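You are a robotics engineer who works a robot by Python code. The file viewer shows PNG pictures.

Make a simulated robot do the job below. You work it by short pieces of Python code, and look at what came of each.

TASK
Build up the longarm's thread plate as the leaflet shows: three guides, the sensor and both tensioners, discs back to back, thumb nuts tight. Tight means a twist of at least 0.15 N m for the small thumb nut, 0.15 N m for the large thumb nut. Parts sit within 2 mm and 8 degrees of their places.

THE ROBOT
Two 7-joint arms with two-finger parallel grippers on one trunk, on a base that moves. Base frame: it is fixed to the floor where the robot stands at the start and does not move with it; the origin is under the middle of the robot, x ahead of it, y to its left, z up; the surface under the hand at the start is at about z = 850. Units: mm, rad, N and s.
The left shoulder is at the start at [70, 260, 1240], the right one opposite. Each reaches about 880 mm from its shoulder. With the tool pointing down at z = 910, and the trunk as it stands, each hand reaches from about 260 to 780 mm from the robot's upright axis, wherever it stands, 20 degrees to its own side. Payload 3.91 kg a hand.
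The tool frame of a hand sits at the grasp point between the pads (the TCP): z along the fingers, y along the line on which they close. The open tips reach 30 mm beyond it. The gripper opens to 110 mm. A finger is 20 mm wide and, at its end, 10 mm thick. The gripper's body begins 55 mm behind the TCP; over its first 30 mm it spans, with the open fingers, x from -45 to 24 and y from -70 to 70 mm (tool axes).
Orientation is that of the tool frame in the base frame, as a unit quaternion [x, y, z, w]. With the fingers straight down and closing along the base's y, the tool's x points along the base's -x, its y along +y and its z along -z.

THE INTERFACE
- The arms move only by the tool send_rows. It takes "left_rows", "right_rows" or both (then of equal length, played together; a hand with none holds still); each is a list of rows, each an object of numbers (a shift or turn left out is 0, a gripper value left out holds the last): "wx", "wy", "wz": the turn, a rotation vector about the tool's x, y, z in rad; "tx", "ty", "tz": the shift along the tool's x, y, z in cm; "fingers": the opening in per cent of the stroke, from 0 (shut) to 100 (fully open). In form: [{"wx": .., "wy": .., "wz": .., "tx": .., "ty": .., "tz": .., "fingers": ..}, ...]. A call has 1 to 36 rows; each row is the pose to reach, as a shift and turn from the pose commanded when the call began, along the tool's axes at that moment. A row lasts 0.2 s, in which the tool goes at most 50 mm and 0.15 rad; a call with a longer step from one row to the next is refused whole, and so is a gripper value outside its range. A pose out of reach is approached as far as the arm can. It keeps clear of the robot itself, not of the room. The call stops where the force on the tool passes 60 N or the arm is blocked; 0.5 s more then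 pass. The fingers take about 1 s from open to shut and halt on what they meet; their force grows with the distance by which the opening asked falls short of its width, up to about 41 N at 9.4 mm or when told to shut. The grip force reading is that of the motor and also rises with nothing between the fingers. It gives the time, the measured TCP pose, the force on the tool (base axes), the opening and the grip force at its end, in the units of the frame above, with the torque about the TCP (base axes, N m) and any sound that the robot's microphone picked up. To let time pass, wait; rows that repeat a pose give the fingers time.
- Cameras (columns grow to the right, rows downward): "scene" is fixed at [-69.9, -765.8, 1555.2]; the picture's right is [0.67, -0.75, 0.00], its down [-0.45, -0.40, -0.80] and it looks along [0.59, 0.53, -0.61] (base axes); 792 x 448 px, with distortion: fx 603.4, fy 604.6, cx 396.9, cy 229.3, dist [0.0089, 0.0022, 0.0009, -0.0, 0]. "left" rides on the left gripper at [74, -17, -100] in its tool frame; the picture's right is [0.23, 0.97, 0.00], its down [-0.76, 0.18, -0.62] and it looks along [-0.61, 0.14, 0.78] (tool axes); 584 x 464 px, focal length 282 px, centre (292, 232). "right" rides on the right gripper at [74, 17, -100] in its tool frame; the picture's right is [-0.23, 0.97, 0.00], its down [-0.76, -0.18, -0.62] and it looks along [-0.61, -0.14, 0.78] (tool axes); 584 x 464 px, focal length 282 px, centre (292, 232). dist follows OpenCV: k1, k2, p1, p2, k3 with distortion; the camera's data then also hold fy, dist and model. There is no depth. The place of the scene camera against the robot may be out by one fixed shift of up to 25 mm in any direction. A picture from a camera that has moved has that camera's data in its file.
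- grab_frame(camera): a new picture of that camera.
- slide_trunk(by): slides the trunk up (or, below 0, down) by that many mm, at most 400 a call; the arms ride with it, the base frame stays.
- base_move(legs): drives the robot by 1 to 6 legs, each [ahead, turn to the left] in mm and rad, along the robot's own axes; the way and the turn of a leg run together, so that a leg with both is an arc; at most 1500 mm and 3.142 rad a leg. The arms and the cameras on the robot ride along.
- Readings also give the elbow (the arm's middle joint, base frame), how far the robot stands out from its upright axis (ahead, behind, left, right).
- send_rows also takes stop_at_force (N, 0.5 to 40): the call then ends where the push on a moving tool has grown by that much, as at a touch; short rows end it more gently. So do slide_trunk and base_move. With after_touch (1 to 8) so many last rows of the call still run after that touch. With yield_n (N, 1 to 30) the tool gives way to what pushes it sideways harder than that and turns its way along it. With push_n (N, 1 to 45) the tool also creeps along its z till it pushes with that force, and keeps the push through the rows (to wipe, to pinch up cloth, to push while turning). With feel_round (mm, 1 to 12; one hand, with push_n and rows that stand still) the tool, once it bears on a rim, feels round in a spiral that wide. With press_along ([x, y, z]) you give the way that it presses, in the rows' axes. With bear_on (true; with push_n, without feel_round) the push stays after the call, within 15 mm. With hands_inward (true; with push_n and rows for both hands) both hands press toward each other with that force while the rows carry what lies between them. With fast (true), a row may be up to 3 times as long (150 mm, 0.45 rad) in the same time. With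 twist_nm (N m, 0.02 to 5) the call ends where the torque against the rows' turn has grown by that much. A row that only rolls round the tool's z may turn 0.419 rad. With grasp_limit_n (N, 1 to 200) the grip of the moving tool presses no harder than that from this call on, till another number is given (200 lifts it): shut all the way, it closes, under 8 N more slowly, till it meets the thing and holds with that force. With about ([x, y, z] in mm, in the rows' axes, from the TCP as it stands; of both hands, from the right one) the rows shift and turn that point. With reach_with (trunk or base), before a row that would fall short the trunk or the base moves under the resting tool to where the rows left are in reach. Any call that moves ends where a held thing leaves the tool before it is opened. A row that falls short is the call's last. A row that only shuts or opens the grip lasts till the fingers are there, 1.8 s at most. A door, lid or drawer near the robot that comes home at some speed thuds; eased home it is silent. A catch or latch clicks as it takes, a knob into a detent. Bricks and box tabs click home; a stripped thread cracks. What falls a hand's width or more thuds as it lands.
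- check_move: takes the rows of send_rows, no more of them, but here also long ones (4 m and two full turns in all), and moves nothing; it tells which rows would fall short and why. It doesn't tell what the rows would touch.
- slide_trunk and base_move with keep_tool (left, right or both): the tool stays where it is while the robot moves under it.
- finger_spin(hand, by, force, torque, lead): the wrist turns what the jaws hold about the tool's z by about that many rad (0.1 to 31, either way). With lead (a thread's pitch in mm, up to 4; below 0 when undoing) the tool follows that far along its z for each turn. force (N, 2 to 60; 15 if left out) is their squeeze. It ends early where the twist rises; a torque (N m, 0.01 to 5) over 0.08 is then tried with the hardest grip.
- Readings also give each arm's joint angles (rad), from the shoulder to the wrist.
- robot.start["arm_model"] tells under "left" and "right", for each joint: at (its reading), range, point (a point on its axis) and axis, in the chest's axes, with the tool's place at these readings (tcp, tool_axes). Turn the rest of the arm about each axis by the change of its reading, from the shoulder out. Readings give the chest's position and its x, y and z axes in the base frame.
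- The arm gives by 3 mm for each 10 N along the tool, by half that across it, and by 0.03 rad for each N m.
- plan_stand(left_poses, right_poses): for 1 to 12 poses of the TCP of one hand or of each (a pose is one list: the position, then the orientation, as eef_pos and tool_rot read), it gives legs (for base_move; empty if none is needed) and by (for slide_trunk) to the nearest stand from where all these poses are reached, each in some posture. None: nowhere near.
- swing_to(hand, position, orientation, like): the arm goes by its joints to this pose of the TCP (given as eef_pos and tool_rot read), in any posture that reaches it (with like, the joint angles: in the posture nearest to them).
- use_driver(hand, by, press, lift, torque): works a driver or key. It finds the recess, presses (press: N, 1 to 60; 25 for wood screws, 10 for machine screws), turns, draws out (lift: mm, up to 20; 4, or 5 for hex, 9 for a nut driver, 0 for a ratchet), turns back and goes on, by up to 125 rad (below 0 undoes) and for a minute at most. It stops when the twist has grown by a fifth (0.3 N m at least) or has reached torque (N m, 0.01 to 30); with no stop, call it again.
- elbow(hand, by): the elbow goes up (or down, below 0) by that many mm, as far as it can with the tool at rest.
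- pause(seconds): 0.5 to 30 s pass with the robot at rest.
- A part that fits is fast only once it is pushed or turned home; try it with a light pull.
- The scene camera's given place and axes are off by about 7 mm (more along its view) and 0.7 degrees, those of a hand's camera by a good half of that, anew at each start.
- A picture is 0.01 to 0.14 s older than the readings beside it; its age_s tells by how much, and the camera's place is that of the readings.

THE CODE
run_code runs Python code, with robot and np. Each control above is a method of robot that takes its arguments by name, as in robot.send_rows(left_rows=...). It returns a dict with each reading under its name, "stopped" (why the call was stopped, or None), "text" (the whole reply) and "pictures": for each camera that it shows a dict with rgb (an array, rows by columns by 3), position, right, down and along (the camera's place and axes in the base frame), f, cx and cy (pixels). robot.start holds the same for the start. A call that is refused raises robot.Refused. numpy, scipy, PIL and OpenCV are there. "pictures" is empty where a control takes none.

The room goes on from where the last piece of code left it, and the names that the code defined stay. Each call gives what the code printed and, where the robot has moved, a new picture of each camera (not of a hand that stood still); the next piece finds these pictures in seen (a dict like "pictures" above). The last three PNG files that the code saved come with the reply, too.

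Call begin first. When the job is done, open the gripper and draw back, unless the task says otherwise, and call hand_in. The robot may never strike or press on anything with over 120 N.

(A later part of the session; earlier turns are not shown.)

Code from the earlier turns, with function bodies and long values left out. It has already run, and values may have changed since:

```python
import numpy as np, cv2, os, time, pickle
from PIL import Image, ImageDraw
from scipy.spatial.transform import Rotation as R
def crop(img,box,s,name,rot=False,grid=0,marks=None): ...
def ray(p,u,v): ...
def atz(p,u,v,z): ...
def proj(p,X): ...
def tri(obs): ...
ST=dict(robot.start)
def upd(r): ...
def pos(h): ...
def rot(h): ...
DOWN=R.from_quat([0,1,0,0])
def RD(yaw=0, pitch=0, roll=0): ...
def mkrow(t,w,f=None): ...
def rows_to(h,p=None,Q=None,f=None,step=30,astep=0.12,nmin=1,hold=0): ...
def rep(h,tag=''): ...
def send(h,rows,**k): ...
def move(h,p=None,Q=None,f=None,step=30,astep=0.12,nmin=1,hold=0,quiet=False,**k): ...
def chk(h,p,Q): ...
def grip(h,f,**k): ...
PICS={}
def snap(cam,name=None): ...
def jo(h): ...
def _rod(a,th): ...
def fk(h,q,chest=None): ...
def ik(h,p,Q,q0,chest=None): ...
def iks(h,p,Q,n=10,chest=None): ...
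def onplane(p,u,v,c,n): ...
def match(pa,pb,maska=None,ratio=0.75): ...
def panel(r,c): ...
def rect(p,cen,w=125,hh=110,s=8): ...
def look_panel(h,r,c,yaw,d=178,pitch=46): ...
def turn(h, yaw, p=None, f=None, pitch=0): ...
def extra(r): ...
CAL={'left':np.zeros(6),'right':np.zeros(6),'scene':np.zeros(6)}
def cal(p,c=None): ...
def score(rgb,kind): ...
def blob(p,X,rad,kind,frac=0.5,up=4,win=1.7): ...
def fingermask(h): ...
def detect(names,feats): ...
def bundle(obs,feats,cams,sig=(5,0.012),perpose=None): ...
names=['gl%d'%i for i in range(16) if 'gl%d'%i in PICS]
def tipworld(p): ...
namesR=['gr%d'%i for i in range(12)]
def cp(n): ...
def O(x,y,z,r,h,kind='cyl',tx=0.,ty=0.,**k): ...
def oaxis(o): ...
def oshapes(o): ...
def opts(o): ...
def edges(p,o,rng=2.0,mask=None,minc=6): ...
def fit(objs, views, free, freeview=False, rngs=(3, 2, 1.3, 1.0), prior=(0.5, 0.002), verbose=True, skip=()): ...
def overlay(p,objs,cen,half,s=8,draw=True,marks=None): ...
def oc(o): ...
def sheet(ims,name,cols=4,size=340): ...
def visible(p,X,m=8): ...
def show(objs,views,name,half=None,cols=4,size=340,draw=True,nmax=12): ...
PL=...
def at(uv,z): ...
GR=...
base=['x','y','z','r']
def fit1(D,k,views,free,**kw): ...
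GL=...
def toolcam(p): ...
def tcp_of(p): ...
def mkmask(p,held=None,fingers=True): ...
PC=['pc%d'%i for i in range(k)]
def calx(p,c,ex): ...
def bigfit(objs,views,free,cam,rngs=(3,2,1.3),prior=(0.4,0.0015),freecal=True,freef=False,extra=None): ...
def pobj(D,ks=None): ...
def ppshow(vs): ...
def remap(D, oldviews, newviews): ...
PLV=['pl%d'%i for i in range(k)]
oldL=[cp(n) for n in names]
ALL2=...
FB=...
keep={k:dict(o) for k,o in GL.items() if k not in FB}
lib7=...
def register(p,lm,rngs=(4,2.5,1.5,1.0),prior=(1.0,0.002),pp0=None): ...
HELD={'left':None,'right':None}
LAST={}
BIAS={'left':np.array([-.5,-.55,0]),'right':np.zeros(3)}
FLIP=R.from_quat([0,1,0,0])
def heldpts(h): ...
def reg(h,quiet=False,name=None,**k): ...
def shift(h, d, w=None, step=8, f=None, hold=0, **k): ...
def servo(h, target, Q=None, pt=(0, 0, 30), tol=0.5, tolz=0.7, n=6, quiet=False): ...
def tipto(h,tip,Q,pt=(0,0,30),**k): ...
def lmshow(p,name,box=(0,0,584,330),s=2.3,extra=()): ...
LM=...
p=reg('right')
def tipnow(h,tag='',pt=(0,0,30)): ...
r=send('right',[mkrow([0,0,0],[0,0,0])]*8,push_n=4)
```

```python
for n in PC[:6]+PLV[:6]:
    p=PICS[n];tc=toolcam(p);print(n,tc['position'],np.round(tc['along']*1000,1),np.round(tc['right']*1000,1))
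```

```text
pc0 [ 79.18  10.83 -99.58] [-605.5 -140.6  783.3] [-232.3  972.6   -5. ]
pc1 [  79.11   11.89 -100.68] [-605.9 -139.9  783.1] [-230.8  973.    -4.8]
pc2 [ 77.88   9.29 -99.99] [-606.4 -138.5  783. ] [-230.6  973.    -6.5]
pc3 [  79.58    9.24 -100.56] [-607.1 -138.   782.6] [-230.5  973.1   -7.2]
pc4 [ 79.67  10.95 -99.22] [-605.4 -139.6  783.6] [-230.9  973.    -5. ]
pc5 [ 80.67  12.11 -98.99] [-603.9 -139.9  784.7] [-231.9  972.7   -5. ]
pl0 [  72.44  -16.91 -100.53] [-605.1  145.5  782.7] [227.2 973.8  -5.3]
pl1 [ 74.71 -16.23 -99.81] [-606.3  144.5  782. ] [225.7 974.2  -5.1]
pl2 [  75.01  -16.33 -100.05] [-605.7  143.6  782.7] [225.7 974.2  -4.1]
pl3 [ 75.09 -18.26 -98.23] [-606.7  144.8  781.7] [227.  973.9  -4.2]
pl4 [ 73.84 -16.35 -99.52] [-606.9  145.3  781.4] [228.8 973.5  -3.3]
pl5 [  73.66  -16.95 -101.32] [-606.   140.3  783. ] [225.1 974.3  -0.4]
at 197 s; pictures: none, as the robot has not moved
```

```python
lib8 = r'''
def Mof(c): return np.array([c['right'],c['down'],c['along']]).T
HE={}
for h in('left','right'):
    ps=[];rs=[]
    for n,p in PICS.items():
        if p['cam']==h and n!='tmp':
            c=cal(p);Q=R.from_quat(p['tq']).inv();ps.append(Q.apply(c['position']-p['tp']));rs.append((Q*R.from_matrix(Mof(c))).as_quat())
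    HE[h]=(np.mean(ps,0),R.from_quat(rs).mean());print(h,len(ps),HE[h][0],np.std(ps,0))
def toolcam(p):
    t,Q=HE[p['cam']];q=dict(p);q['position']=t;q['right'],q['down'],q['along']=Q.as_matrix().T
    return q
def tcp_of(p):
    c=cp(p);t,Qh=HE[p['cam']];Q=R.from_matrix(Mof(c))*Qh.inv()
    return c['position']-Q.apply(t),Q
'''
open('lib8.py','w').write(lib8); exec(lib8)
p=PICS['pc0'];tc=toolcam(p);w=p['w']/2
crop(p['rgb'],(230,140,390,300),5,'b.png',marks=proj(tc,np.array([[x,s*y,z] for x in(-10,10) for y in(w,w+10) for s in(-1,1) for z in (30,10)])))
for trial in range(2):
    servo('right',[520,-205,894],RD(180),quiet=True);tipnow('right','start')
    for i in range(9):
        shift('right',[0,0,-1],hold=0);tipnow('right',i)
        if ST['right_wrist_force'][2]>4: break
    shift('right',[0,0,8])
```

```text
left 40 [ 73.76 -17.26 -99.93] [0.95 0.95 0.83]
right 32 [ 80.26  10.81 -99.96] [1.23 1.29 0.73]
start tip [ 520.   -205.19  893.46] read [ 519.9 -203.2  891.7] F [-0.1 -0.2 -0.3] med 0.13 t 198.4
0 tip [ 520.11 -205.29  892.24] read [ 521.4 -203.4  892.1] F [ 0.2  0.3 -0.4] med 0.11 t 198.9
1 tip [ 520.18 -205.29  892.19] read [ 521.5 -203.4  892.1] F [ 0.   0.6 -0.2] med 0.11 t 199.2
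2 tip [ 520.3  -205.28  891.05] read [ 520.8 -204.5  889.9] F [-0.2  0.3  0. ] med 0.12 t 199.6
3 tip [ 520.52 -205.28  889.68] read [ 521.3 -205.3  890.1] F [-0.4  0.4  0. ] med 0.12 t 200.1
4 tip [ 520.64 -205.25  889.66] read [ 521.5 -205.3  890.1] F [0.7 0.4 0.2] med 0.13 t 200.4
5 tip [ 521.08 -205.33  888.18] read [ 521.6 -204.4  886.9] F [-0.9 -0.6  0.8] med 0.13 t 201.0
6 tip [ 521.09 -205.31  888.2 ] read [ 521.5  -204.36  886.9 ] F [ 1.4 -2.1  3.3] med 0.13 t 201.4
7 tip [ 521.05 -205.31  888.18] read [ 521.56 -204.3   886.9 ] F [1.3 1.3 5.7] med 0.13 t 201.8
start tip [ 519.8  -205.16  893.4 ] read [ 519.8 -204.1  893.5] F [ 0.8 -0.5  0.8] med 0.13 t 202.7
0 tip [ 520.08 -205.07  892.22] read [ 521.3 -203.9  891.9] F [-1.   0.4  0.1] med 0.12 t 203.2
1 tip [ 519.86 -204.47  891.92] read [ 520.6 -203.5  891.5] F [-0.6  0.  -0.4] med 0.12 t 203.7
2 tip [ 519.48 -203.68  890.55] read [ 520.1 -201.7  890.5] F [0.8 0.2 0.3] med 0.13 t 204.2
3 tip [ 518.66 -204.22  889.41] read [ 519.7 -203.5  890. ] F [ 0.  -0.5 -0.4] med 0.13 t 204.7
4 tip [ 519.67 -203.63  889.19] read [ 520.2 -202.4  888.5] F [-0.4  0.7  0. ] med 0.13 t 205.2
5 tip [ 519.85 -203.54  888.18] read [ 521.  -202.5  887.4] F [-0.9  0.1  2.7] med 0.10 t 205.7
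6 tip [ 519.85 -203.54  888.18] read [ 521.  -202.4  887.4] F [ 0.6 -0.9  2.8] med 0.10 t 206.1
7 tip [ 519.84 -203.55  888.18] read [ 521.  -202.5  887.4] F [0.  2.5 2.3] med 0.10 t 206.5
8 tip [ 519.86 -203.62  888.19] read [ 521.  -202.6  887.4] F [-0.2 -1.   5.6] med 0.12 t 206.8
at 207 s; pictures: scene, b.png
```

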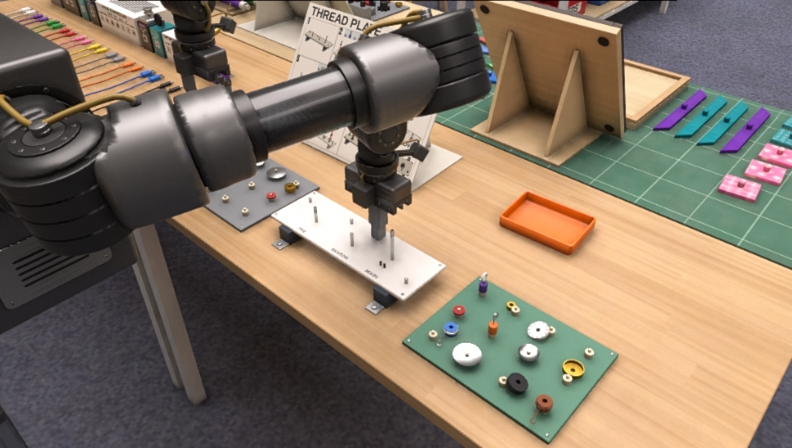

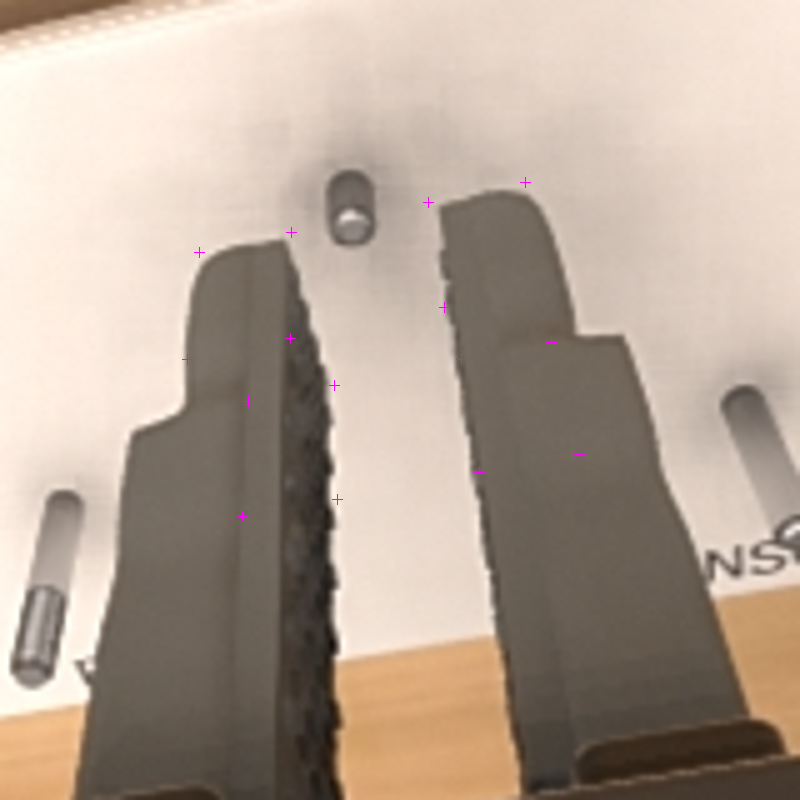

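```python
lib9 = r'''
def approach(h,o,ztip,Q,open_,zsafe=960,above=6,dxy=(0,0),high=None):
    # travel at a safe height, come down over the part and centre by picture
    t=pos(h)+rot(h).apply([0,0,30])
    if t[2]<zsafe-3: shift(h,[0,0,zsafe-t[2]],step=20)
    e=(Q*DOWN.inv()).as_euler('ZYX',degrees=True)
    turn(h,e[0],[o['x']+dxy[0],o['y']+dxy[1],zsafe+30],f=open_)
    z1=(o['z']+above) if high is None else high
    tipto(h,[o['x']+dxy[0],o['y']+dxy[1],z1+6],Q,step=20,quiet=True)
    return servo(h,[o['x']+dxy[0],o['y']+dxy[1],z1],Q,tol=0.7,tolz=1.5)
def down_to(h,tgt,Q,force=5,tol=0.5,tolz=0.5,pt=(0,0,30)):
    p=reg(h,quiet=True);e=np.array(tgt,float)-p['T']-p['Q'].apply(pt)
    r=shift(h,e,step=3,stop_at_force=force)
    if r['stopped']: tipnow(h,'BLOCKED');return None
    return servo(h,tgt,Q,pt=pt,tol=tol,tolz=tolz,n=4)
def toheld(h,o,p,center=True):
    q=dict(o);X=FLIP.apply(p['Q'].inv().apply(oc(o)-p['T']));a=FLIP.apply(p['Q'].inv().apply(oaxis(o)))
    q['x'],q['y'],q['z']=X;q['tx'],q['ty']=a[:2]
    if center: q['y']=0.;q['ty']=0.
    HELD[h]=q;return q
def heldpic(p):
    tc=toolcam(p);q=dict(rgb=p['rgb'],f=p['f'],cx=p['cx'],cy=p['cy'],cam='scene',mask=mkmask(p))
    for k in('position','right','down','along'): q[k]=FLIP.apply(tc[k])
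    return q
def heldfit(h,free=('x','y'),name='a.png',rngs=(3,2,1.2),half=None,p=None,extra=()):
    p=p or snap(h);q=heldpic(p);o=HELD[h]
    if free: fit({'held':o},[q],{'held':list(free)},rngs=rngs)
    half=half or max(20,o['r']*1.5);cen=oc(o)-[0,0,o['h']/2]
    sheet([overlay(q,[o]+list(extra),cen,half,draw=False),overlay(q,[o]+list(extra),cen,half)],name,2,600)
    return q
def heldpt(h,dz=None):
    # the middle of the held part's underside, in the tool frame
    o=HELD[h];return FLIP.apply(oc(o)-oaxis(o)*(o['h'] if dz is None else dz))
def save(): pickle.dump(dict(CAL=CAL,HE=HE,PL=PL,GL=GL,GR=GR,LM=LM,HELD=HELD),open('state.pkl','wb'))
'''
open('lib9.py','w').write(lib9); exec(lib9);save()
o=GR['orange']
approach('right',o,871.5,RD(180),28,zsafe=965,high=915)
p=down_to('right',[o['x'],o['y'],871.5],RD(180))
lmshow(LAST['right'],'a.png')
```

```text
right t 211.2 p [ 490.9 -468.9  993.3] ypr [-179.9   -0.     0. ] F [ 0.1  0.8 -0.3] T [-0.04  0.    0.  ] w 28.0 gf 0.0 stop None
  servo err [ 0.17  0.57 -6.45] ang [-0.05 -0.01  0.32] med 0.18 n 704 15
  servo err [ 0.89 -0.36 -1.32] ang [-0.06 -0.05  0.32] med 0.17 n 702 15
  servo err [ 0.81 -0.5  -1.64] ang [-0.05  0.01  0.31] med 0.18 n 705 15
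  servo err [ 0.46 -0.14 -0.02] ang [-0.03  0.03  0.31] med 0.18 n 699 15
  servo err [-0.34 -0.43  0.29] ang [-0.06  0.04  0.33] med 0.20 n 616 11
  servo err [0.07 0.26 0.42] ang [-0.04  0.07  0.32] med 0.20 n 623 11
at 217 s; pictures: scene, right, a.png
```

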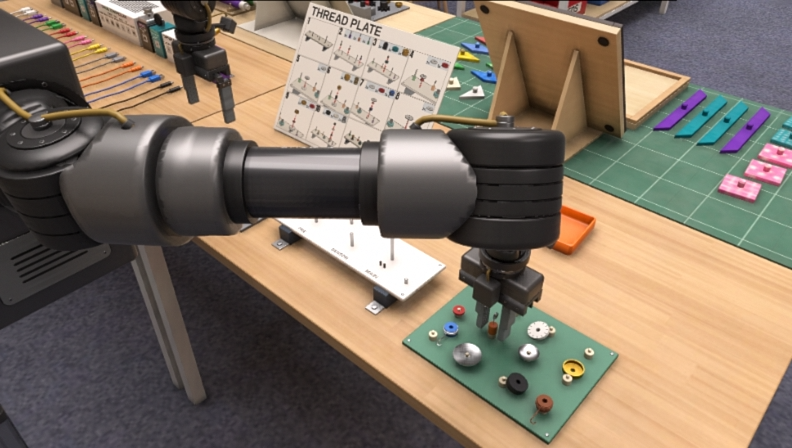

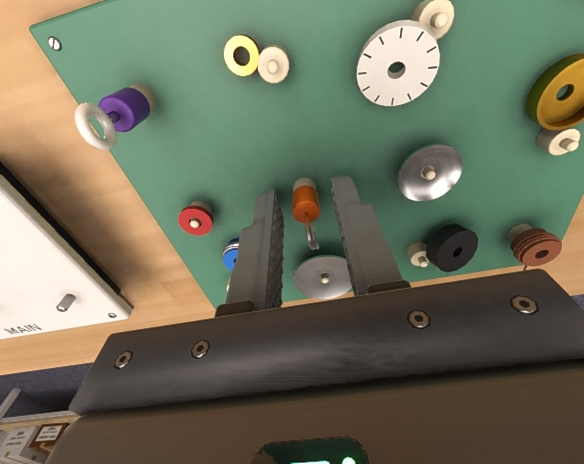

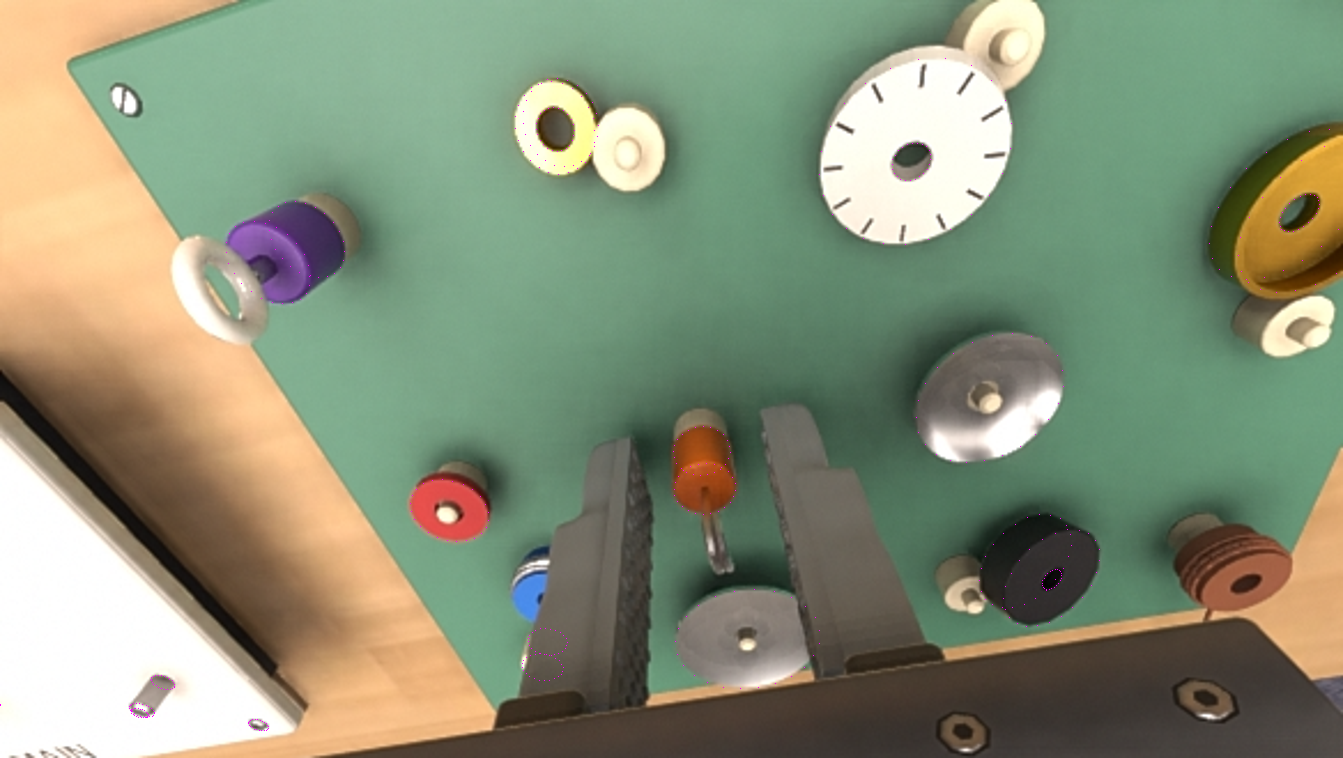

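```python
lib10 = r'''
def close_on(h,key,D,force=25,center=True,**mod):
    r=send(h,[mkrow([0,0,0],[0,0,0],0)]*2,grasp_limit_n=force);rep(h,'closed');extra(r)
    LM.pop(key,None);p=reg(h);o=dict(D[key]);o.update(mod);q=toheld(h,o,p,center=False)
    print('held as grasped',{k:round(q[k],2) for k in('x','y','z','tx','ty')})
    if center: q['y']=0.;q['ty']=0.
    return p
def lift(h,dz=14,then=20):
    r=shift(h,[0,0,dz],step=2.5,stop_at_force=6);rep(h,'lifted')
    if not r['stopped'] and then: shift(h,[0,0,then],step=8)
'''
open('lib10.py','w').write(lib10); exec(lib10)
close_on('right','orange',GR,30,up=22)
lift('right')
heldfit('right')
```

```text
closed right t 218.6 p [ 491.7 -469.1  900.7] ypr [179.8  -0.    0.1] F [ 0.2 -0.2  0.2] T [ 0.02  0.01 -0.01] w 12.9 gf 25.5 stop None
reg tip [ 491.56 -469.96  870.6 ] corr [-0.13 -0.8  -0.1 ] tilt [0.04 0.08] med 0.19 n 553 10
held as grasped {'x': np.float64(0.23), 'y': np.float64(-0.74), 'z': np.float64(-16.93), 'tx': np.float64(-0.0), 'ty': np.float64(-0.0)}
lifted right t 220.2 p [ 491.8 -468.6  915.2] ypr [179.8  -0.    0.1] F [ 1.  -0.4  0.1] T [ 0.02 -0.02  0.  ] w 12.9 gf 25.5 stop None
held    x=0.06 y=0.12 | n 24 med|r| 0.18
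at 221 s; pictures: scene, right, a.png
```

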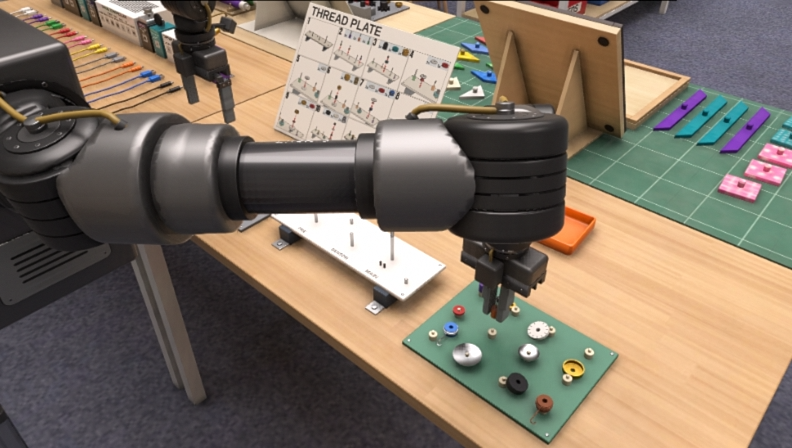

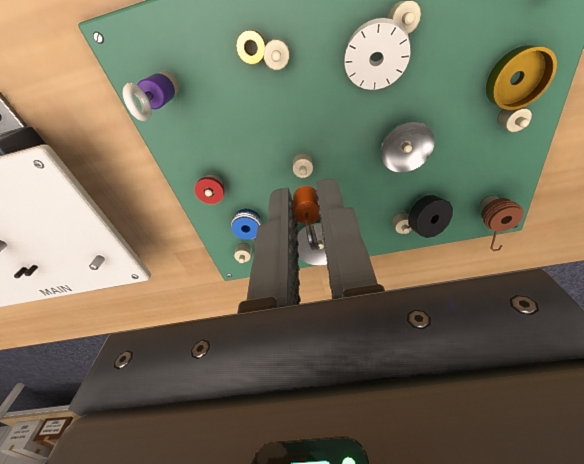

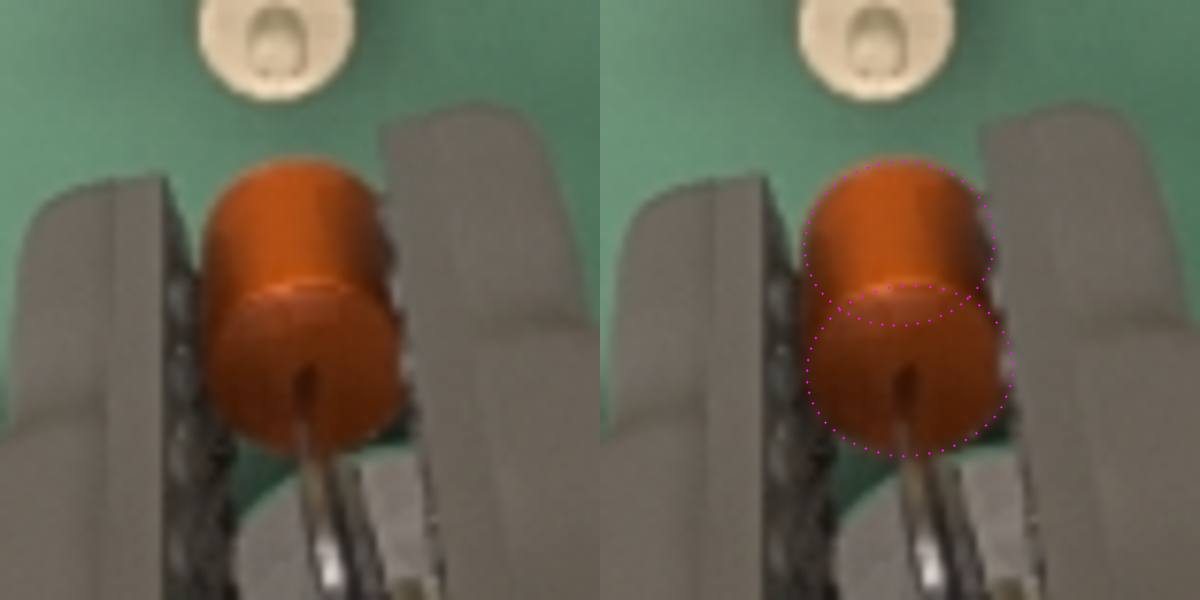

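```python
lib11 = r'''
def carry(h,post,Q,zsafe=975,gap=1.5,tol=0.35,n=8):
    t=pos(h)+rot(h).apply([0,0,30])
    if t[2]<zsafe-3: shift(h,[0,0,zsafe-t[2]],step=15)
    e=(Q*DOWN.inv()).as_euler('ZYX',degrees=True)
    turn(h,e[0],[post['x'],post['y'],zsafe+30])
    pt=heldpt(h)
    tipto(h,[post['x'],post['y'],post['z']+12],Q,pt=pt,step=15,quiet=True)
    servo(h,[post['x'],post['y'],post['z']+7],Q,pt=pt,tol=0.8,tolz=1.5,n=3)
    return servo(h,[post['x'],post['y'],post['z']+gap],Q,pt=pt,tol=tol,tolz=0.7,n=n)
def part(h,post,tag=''):
    p=reg(h,quiet=True);b=p['T']+p['Q'].apply(heldpt(h));F=np.array(ST[h+'_wrist_force'])
    print(tag,'off',b[:2]-[post['x'],post['y']],'bottom z %.2f (below top %.2f)'%(b[2],post['z']-b[2]),'F',F,'w',ST[h+'_grip_width'],'med %.2f'%p['med'],len(p['used']));return b,F
def creep(h,post,zend,fmax=4,step=1.0,n=14,pt=None):
    for i in range(n):
        p=LAST[h];b=p['T']+p['Q'].apply(heldpt(h));e=np.array([post['x'],post['y']])-b[:2]
        if b[2]<zend+0.3: return True
        r=shift(h,[*(0.5*e),-min(step,b[2]-zend+0.2)],hold=1);extra(r);b,F=part(h,post,i)
        if F[2]>fmax or np.hypot(*F[:2])>6: return False
    return False
'''
open('lib11.py','w').write(lib11); exec(lib11)
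post=PL['O'];QP=RD(179.7)
carry('right',post,QP);lmshow(LAST['right'],'a.png',box=(200,110,420,270),s=5)
creep('right',post,888.2)
```

```text
right t 225.7 p [ 518.1 -136.7 1006.5] ypr [179.7  -0.2  -0.2] F [-0.3  0.2 -0.3] T [-0.01  0.02  0.01] w 12.9 gf 25.0 stop None
  servo err [-3.64  2.92 -4.32] ang [ 0.07 -0.27  0.07] med 0.17 n 376 12
  servo err [-0.11 -1.15  0.09] ang [ 0.09 -0.27  0.01] med 0.18 n 377 13
  servo err [ 0.78 -0.1  -0.41] ang [ 0.1  -0.25  0.04] med 0.16 n 369 13
  servo err [ 0.78 -0.09 -5.91] ang [ 0.1  -0.25  0.04] med 0.16 n 369 13
  servo err [ 0.2  -0.06  0.6 ] ang [ 0.08 -0.25  0.04] med 0.20 n 341 12
0 off [-0.44  0.07] bottom z 898.80 (below top -0.92) F [ 0.1  0.  -0.3] w 12.9 med 0.15 11
1 off [-0.78 -0.58] bottom z 897.21 (below top 0.67) F [0.8 0.1 0.8] w 12.9 med 0.18 11
2 off [-0.38 -0.36] bottom z 895.91 (below top 1.97) F [ 0.8 -0.1 -0.3] w 12.9 med 0.15 10
3 off [-0.36 -0.44] bottom z 895.70 (below top 2.18) F [ 0.6  0.4 -0.4] w 12.9 med 0.16 10
4 off [-0.45 -0.39] bottom z 894.89 (below top 2.99) F [1.7 1.8 1.1] w 12.9 med 0.18 10
5 off [-0.36 -0.49] bottom z 893.47 (below top 4.40) F [0.9 0.2 0.3] w 12.9 med 0.16 10
6 off [-0.48  0.05] bottom z 893.17 (below top 4.71) F [ 0.5  0.4 -0.7] w 12.9 med 0.17 10
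7 off [0.14 0.29] bottom z 891.76 (below top 6.12) F [-1.  -0.5  1.1] w 12.9 med 0.17 10
8 off [0.12 0.25] bottom z 891.67 (below top 6.21) F [-0.6  0.7  0. ] w 12.9 med 0.17 10
9 off [0.19 0.22] bottom z 890.17 (below top 7.70) F [ 0.  -0.6  0.7] w 12.9 med 0.17 10
10 off [ 0.34 -0.19] bottom z 889.14 (below top 8.73) F [-1.  -0.7 -0.5] w 12.9 med 0.17 10
11 off [ 0.35 -0.26] bottom z 889.08 (below top 8.80) F [-1.   1.  -0.1] w 12.9 med 0.18 10
  >> heard: snap
12 off [-0.12 -0.12] bottom z 887.78 (below top 10.10) F [-1.1  0.4  1. ] w 12.9 med 0.16 10
at 236 s; pictures: scene, right, a.png
```

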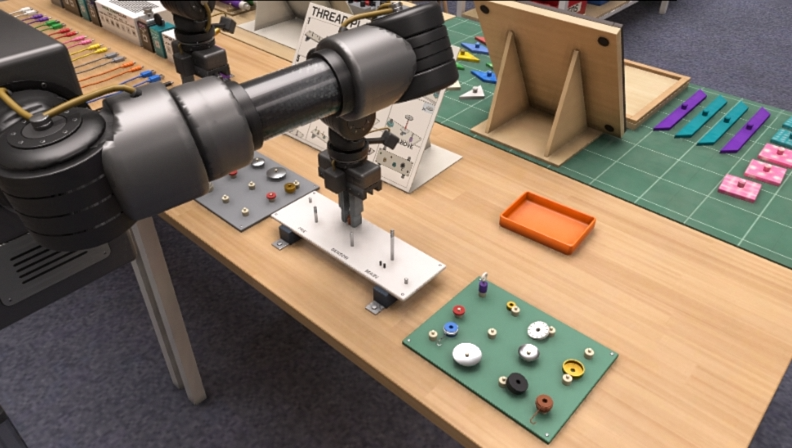

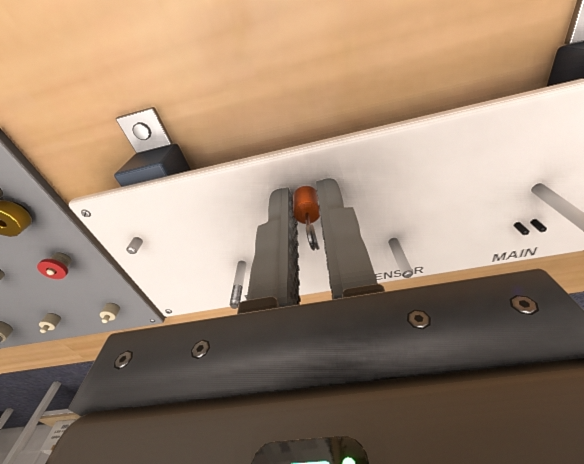

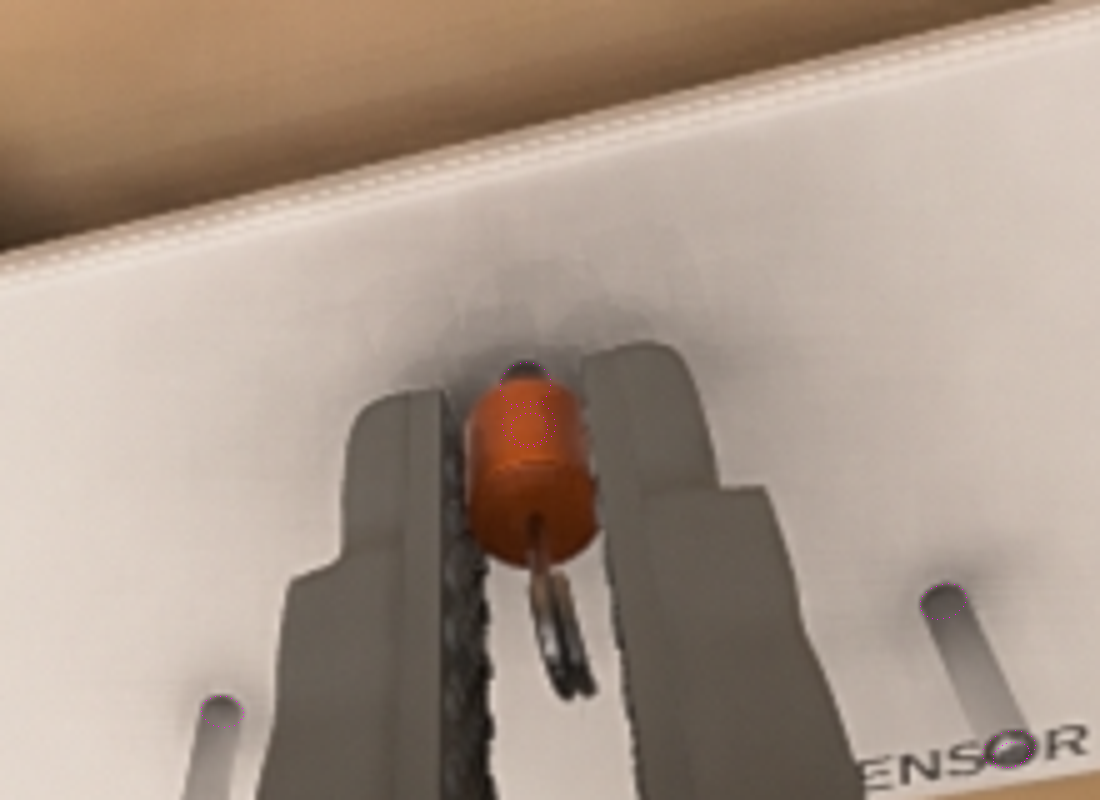

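```python
def press(h,F,n=6,**k):
    r=send(h,[mkrow([0,0,0],[0,0,0])]*n,push_n=F,**k);extra(r);return r
press('right',10);part('right',post,'pressed')
for i in range(5):
    r=shift('right',[0,0,0.9],hold=3);extra(r);b,F=part('right',post,'pull')
    if F[2]<-1.8 or b[2]>889: break
press('right',8);part('right',post,'pressed')
```

```text
pressed off [-0.16 -0.11] bottom z 887.73 (below top 10.15) F [-1.3 -1.   9.9] w 12.9 med 0.15 10
pull off [-0.22 -0.13] bottom z 887.77 (below top 10.11) F [-0.1  0.   7.4] w 12.9 med 0.17 10
pull off [-0.28 -0.13] bottom z 887.67 (below top 10.20) F [-1.5 -0.9  6.6] w 12.9 med 0.18 10
pull off [-0.28 -0.15] bottom z 887.61 (below top 10.27) F [-1.2 -0.5  3.3] w 12.9 med 0.17 10
pull off [-0.26 -0.12] bottom z 887.53 (below top 10.35) F [-0.2 -0.3  2.7] w 12.9 med 0.17 10
pull off [-0.22 -0.15] bottom z 887.51 (below top 10.37) F [-2.6  0.8  2.5] w 12.9 med 0.17 10
pressed off [-0.21 -0.16] bottom z 887.48 (below top 10.40) F [-2.4  0.7  7. ] w 12.9 med 0.17 10
at 244 s; pictures: scene
```

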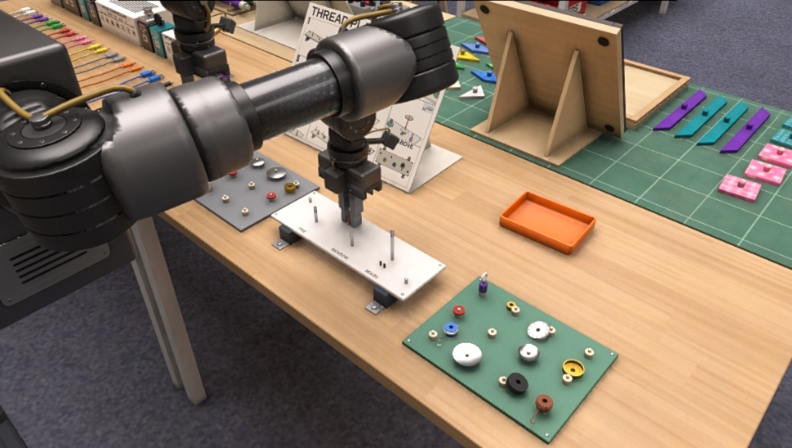

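```python
def pulltest(h,post,z0,n=8):
    for i in range(n):
        r=shift(h,[0,0,1.2],hold=3);extra(r);b,F=part(h,post,'pull')
        if F[2]<-2 or b[2]>z0+1.5: return F[2]<-2
print('holds:',pulltest('right',post,887.6))
press('right',5);part('right',post,'pressed')
```

```text
pull off [-0.2  -0.17] bottom z 887.48 (below top 10.40) F [-1.3  2.2  4.2] w 12.9 med 0.16 10
pull off [-0.21 -0.15] bottom z 887.50 (below top 10.38) F [-2.2  1.   2.5] w 12.9 med 0.17 10
pull off [-0.22 -0.15] bottom z 887.49 (below top 10.39) F [-2.2  1.4  0.3] w 12.9 med 0.17 10
pull off [-0.22 -0.17] bottom z 887.50 (below top 10.38) F [-1.8  2.2 -1.4] w 12.9 med 0.15 10
pull off [-0.18 -0.16] bottom z 887.45 (below top 10.43) F [-2.3  2.1 -4.4] w 12.9 med 0.17 10
holds: True
pressed off [-0.2  -0.17] bottom z 887.42 (below top 10.46) F [-1.8  1.4  4.7] w 12.9 med 0.15 10
at 250 s; pictures: scene
```

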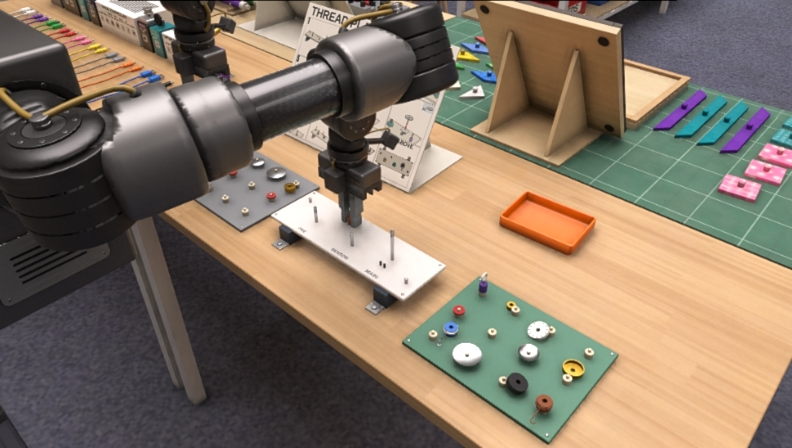

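```python
def unload(h):
    for i in range(6):
        F=np.array(ST[h+'_wrist_force'])
        if F[2]<1.5: break
        shift(h,[0,0,max(0.8,0.3*F[2])],hold=2)
def release(h,open_,up=45):
    r=send(h,[mkrow([0,0,0],[0,0,0],open_)]*2);extra(r);HELD[h]=None
    r=shift(h,[0,0,up],step=5,stop_at_force=6);extra(r)
def seat(key,o,post,zb,views=None):
    q=dict(o);q.update(x=post['x'],y=post['y'],z=zb+o['h'],tx=0.,ty=0.);q.pop('up',None);LM[key]=q;return q
unload('right');release('right',28,50)
del LM['O'];seat('orange',GR['orange'],post,888.1)
p=reg('right');lmshow(p,'a.png',box=(150,50,450,250),s=4)
o=GR['purple']
approach('right',o,871.5,RD(180),28,zsafe=975,high=915)
p=down_to('right',[o['x'],o['y'],871.5],RD(180))
```

```text
reg tip [ 520.26 -138.28  939.95] corr [-0.96 -1.42  1.05] tilt [-0.3   0.01] med 0.17 n 462 14
 right t 257.0 p [ 556.  -403.  1006.7] ypr [-179.9   -0.3   -0.2] F [0.7 0.1 0.1] T [ 0.    0.   -0.01] w 27.7 gf 0.0 stop None
  servo err [ 0.31  2.87 -4.62] ang [ 0.1  -0.08 -0.19] med 0.14 n 584 13
  servo err [-0.01 -0.69 -0.25] ang [ 0.09 -0.1  -0.19] med 0.14 n 542 13
  servo err [-0.15  0.68  0.42] ang [ 0.14 -0.03 -0.22] med 0.16 n 334 6
  servo err [-0.06 -0.24 -0.57] ang [ 0.16  0.05 -0.2 ] med 0.17 n 337 6
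  servo err [-0.17 -0.18 -0.61] ang [ 0.15  0.04 -0.18] med 0.16 n 337 6
  servo err [0.38 0.54 0.85] ang [ 0.15 -0.05 -0.21] med 0.17 n 332 6
  servo err [-0.36  0.13  0.33] ang [ 0.11 -0.08 -0.21] med 0.17 n 332 6
at 264 s; pictures: scene, right, a.png
```

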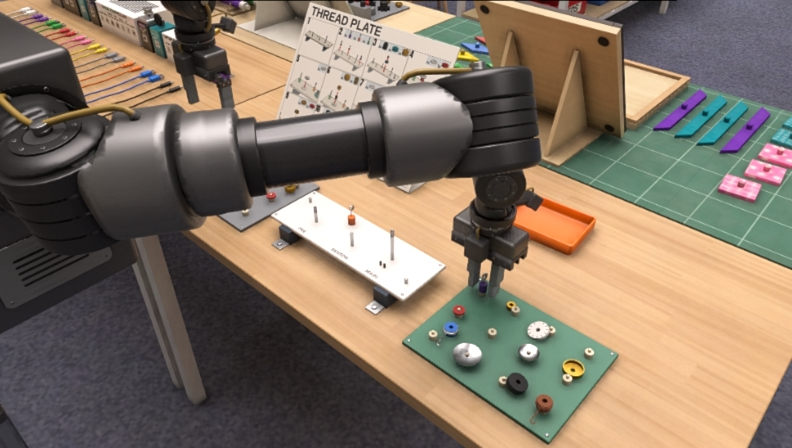

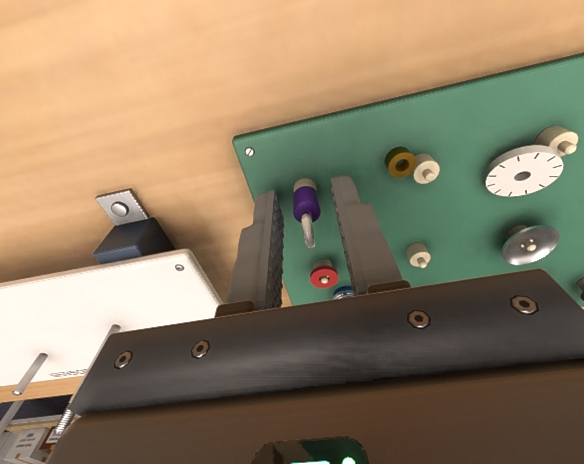

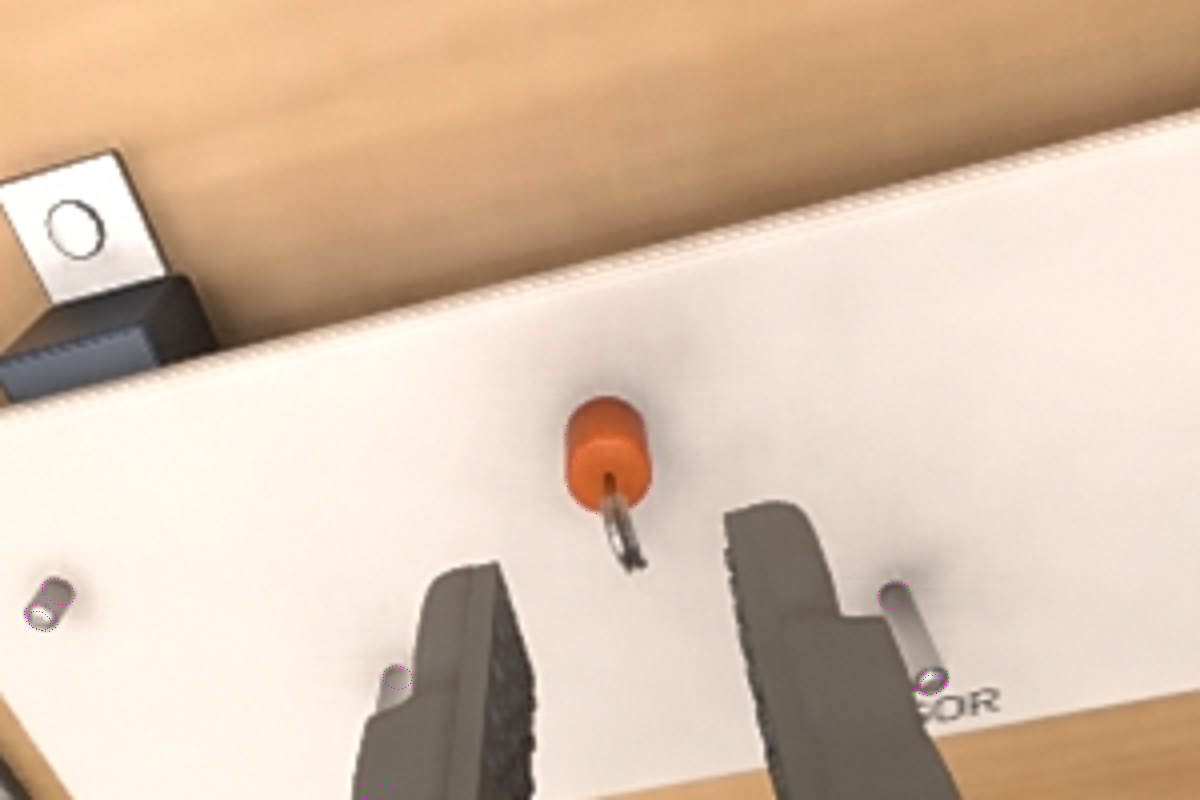

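```python
close_on('right','purple',GR,30,up=22)
lift('right')
heldfit('right')
print(heldpt('right'))
post=PL['P']
if np.hypot(HELD['right']['x'],HELD['right']['y'])<1:
    carry('right',post,QP)
    creep('right',post,888.0)
```

```text
closed right t 264.9 p [ 556.2 -404.4  901.1] ypr [-179.8    0.1    0.1] F [ 0.2 -0.5  0.7] T [0.   0.05 0.  ] w 12.9 gf 26.0 stop None
reg tip [ 555.83 -404.98  871.05] corr [-0.31 -0.52 -0.05] tilt [-0.06 -0.11] med 0.15 n 251 5
held as grasped {'x': np.float64(0.33), 'y': np.float64(0.56), 'z': np.float64(-17.82), 'tx': np.float64(0.0), 'ty': np.float64(0.0)}
lifted right t 266.5 p [ 556.  -403.9  914.3] ypr [-179.8    0.1    0.1] F [-0.7  0.  -0.5] T [-0.02  0.   -0.03] w 12.9 gf 25.7 stop None
held    x=0.20 y=0.05 | n 20 med|r| 0.06
[-0.18  0.05 33.09]
 right t 270.4 p [ 468.9 -314.3 1007.8] ypr [179.8   0.1   0.3] F [-0.1  0.3  0.2] T [-0.02 -0.02  0.02] w 12.9 gf 25.3 stop None
  servo err [ 0.62  2.58 -1.7 ] ang [-0.22  0.11  0.54] med 0.12 n 356 9
  servo err [0.95 0.16 0.04] ang [-0.23  0.13 -0.25] med 0.12 n 347 9
  servo err [ 0.14 -0.36 -0.79] ang [ 0.09 -0.2  -0.27] med 0.13 n 350 9
  servo err [ 0.14 -0.35 -6.28] ang [ 0.09 -0.2  -0.27] med 0.13 n 350 9
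  servo err [-0.3  -0.63  0.63] ang [ 0.14 -0.29  0.23] med 0.12 n 335 9
  servo err [-0.36 -0.51 -0.2 ] ang [0.19 0.38 0.28] med 0.12 n 339 9
  servo err [-0.6  -0.46 -0.14] ang [-0.21  0.03 -0.25] med 0.12 n 338 9
  servo err [-0.11  0.28  0.08] ang [-0.21  0.1  -0.22] med 0.12 n 339 9
0 off [ 0.03 -0.34] bottom z 899.29 (below top -1.35) F [ 0.6 -0.7 -0.3] w 12.9 med 0.12 9
1 off [-0.74  0.7 ] bottom z 897.98 (below top -0.04) F [ 0.7 -0.6  0.3] w 12.9 med 0.13 9
2 off [-0.5   0.72] bottom z 897.60 (below top 0.34) F [ 0.8 -0.6  1.9] w 12.9 med 0.13 9
3 off [-0.07  0.23] bottom z 895.96 (below top 1.98) F [-0.3 -0.6  0.2] w 12.9 med 0.12 8
4 off [0.03 0.27] bottom z 895.64 (below top 2.30) F [ 0.4 -0.6 -0.7] w 12.9 med 0.11 8
5 off [ 0.54 -0.23] bottom z 893.96 (below top 3.98) F [-0.2  0.2  0.1] w 12.9 med 0.11 8
6 off [0.16 0.36] bottom z 893.84 (below top 4.10) F [-0.4 -0.3 -1. ] w 12.9 med 0.12 8
7 off [-0.15 -0.2 ] bottom z 892.64 (below top 5.30) F [ 0.4  2.1 -0.7] w 12.9 med 0.12 8
8 off [-0.07 -0.27] bottom z 891.29 (below top 6.65) F [ 0.2 -0.3  0.8] w 12.9 med 0.11 8
9 off [-0.2   0.16] bottom z 890.07 (below top 7.87) F [ 0.1 -0.6  0.7] w 12.9 med 0.12 8
10 off [-0.08  0.14] bottom z 888.27 (below top 9.66) F [-0.7  0.2 -0.7] w 12.9 med 0.12 8
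at 281 s; pictures: scene, right, a.png
```

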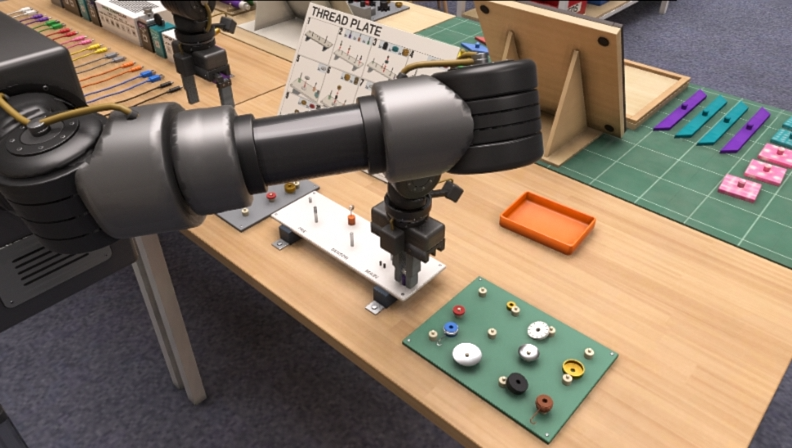

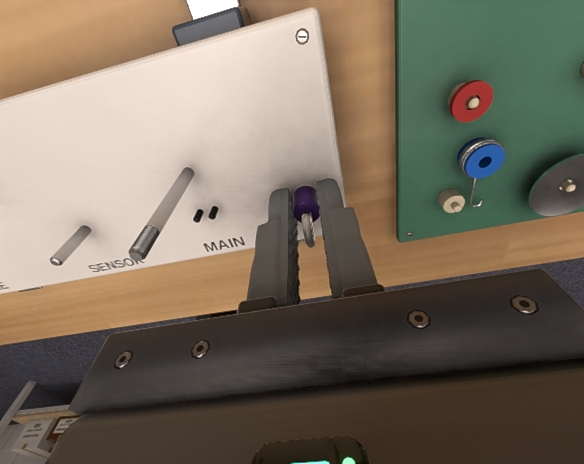

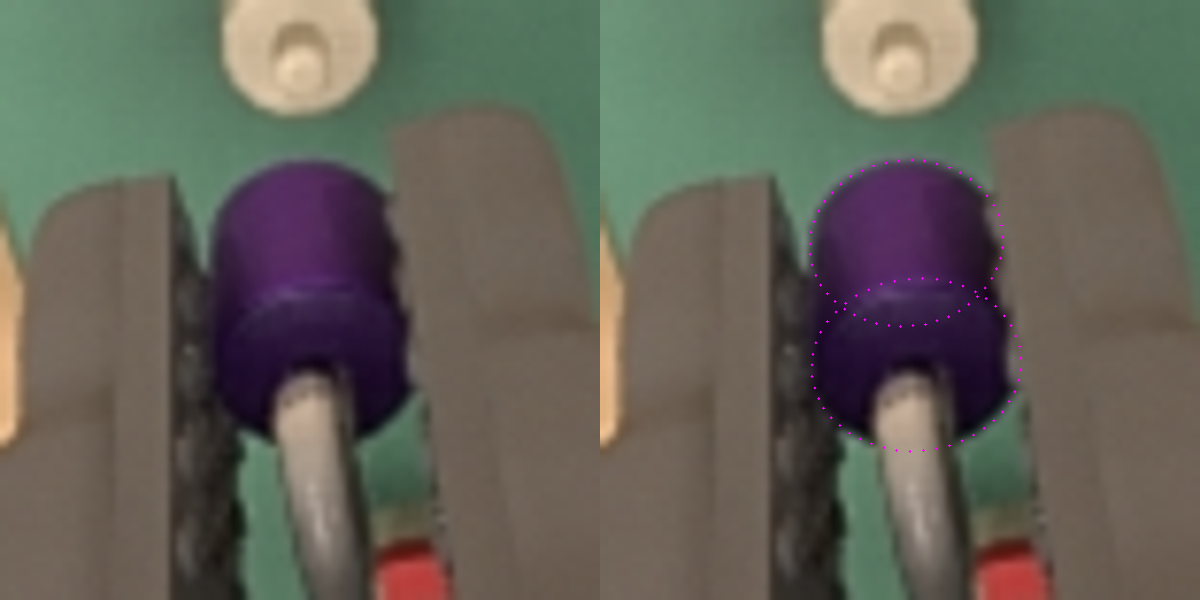

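```python
press('right',8);b,F=part('right',post,'pressed')
unload('right')
ok=pulltest('right',post,b[2]);print('holds:',ok)
press('right',4);part('right',post,'pressed')
if ok:
    unload('right');release('right',28,50)
    del LM['P'];seat('purple',GR['purple'],post,888.0)
    p=reg('right');lmshow(p,'a.png',box=(150,50,450,250),s=4)
```

```text
>> heard: snap
pressed off [0.16 0.02] bottom z 888.38 (below top 9.56) F [-0.6 -1.7  8.1] w 12.9 med 0.11 8
  >> heard: pop
pull off [ 0.25 -0.06] bottom z 889.20 (below top 8.74) F [-0.3 -0.3 -0.9] w 12.9 med 0.12 8
pull off [-0.04 -0.41] bottom z 890.02 (below top 7.92) F [-0.2  0.8 -0.6] w 12.9 med 0.11 8
holds: False
pressed off [ 0.06 -0.38] bottom z 888.14 (below top 9.80) F [0.6 1.5 4.8] w 12.9 med 0.11 8
at 287 s; pictures: scene
```

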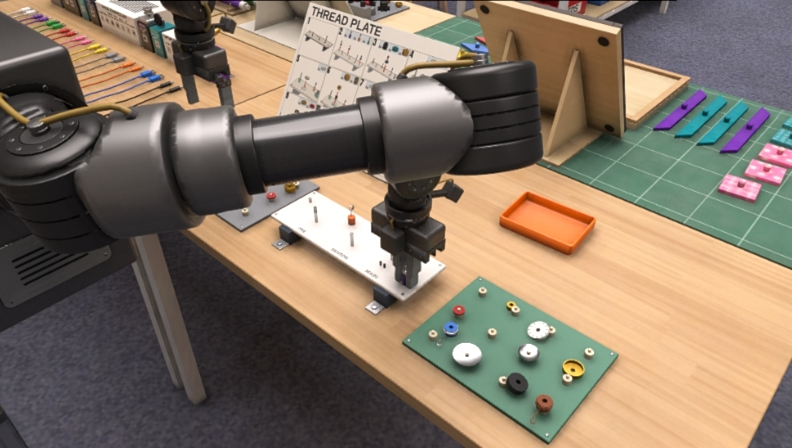

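```python
press('right',12,n=8);b,F=part('right',post,'pressed')
r=upd(robot.pause(seconds=0.6));rep('right');extra(r)
def ease(h,post,Fend=0.8,n=20):
    for i in range(n):
        F=np.array(ST[h+'_wrist_force'])
        if F[2]<Fend: break
        r=shift(h,[0,0,max(0.4,0.18*(F[2]-1))],hold=4);extra(r);part(h,post,'ease')
ease('right',post)
```

```text
pressed off [ 0.05 -0.3 ] bottom z 888.10 (below top 9.84) F [-0.1 -0.7 12.3] w 12.9 med 0.12 8
 right t 289.4 p [ 469.6 -314.8  920.9] ypr [179.9  -0.2  -0.2] F [ 0.3 -0.1 11.2] T [0.01 0.   0.  ] w 12.9 gf 24.9 stop None
ease off [-0.   -0.18] bottom z 888.16 (below top 9.78) F [ 1.  -1.7  7.6] w 12.9 med 0.12 8
ease off [ 0.01 -0.11] bottom z 888.14 (below top 9.80) F [-0.3 -0.6  4.8] w 12.9 med 0.11 8
ease off [-0.24  0.13] bottom z 888.13 (below top 9.81) F [ 0.6 -1.   2. ] w 12.9 med 0.12 8
ease off [-0.16  0.06] bottom z 888.12 (below top 9.82) F [0.  0.9 0.1] w 12.9 med 0.12 8
at 294 s; pictures: scene
```

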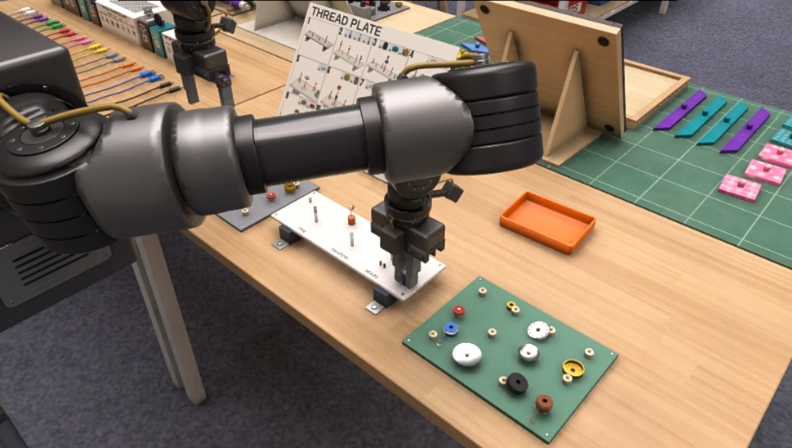

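```python
for i in range(6):
    r=shift('right',[0,0,0.4],hold=4);extra(r);b,F=part('right',post,'pull')
    if F[2]<-1.8 or b[2]>889: break
```

```text
pull off [-0.14  0.07] bottom z 888.12 (below top 9.82) F [ 0.3 -1.2  0.4] w 12.9 med 0.12 8
pull off [-0.27 -0.2 ] bottom z 888.18 (below top 9.76) F [2.1 0.5 0.9] w 12.9 med 0.11 8
pull off [-0.11 -0.27] bottom z 888.92 (below top 9.02) F [ 0.3 -0.5 -0.5] w 12.9 med 0.12 8
pull off [-0.11 -0.25] bottom z 888.97 (below top 8.97) F [ 0.8 -0.1 -0.4] w 12.9 med 0.12 8
pull off [ 0.05 -0.3 ] bottom z 889.82 (below top 8.12) F [ 0.6 -0.2 -0.5] w 12.9 med 0.12 8
at 299 s; pictures: scene
```

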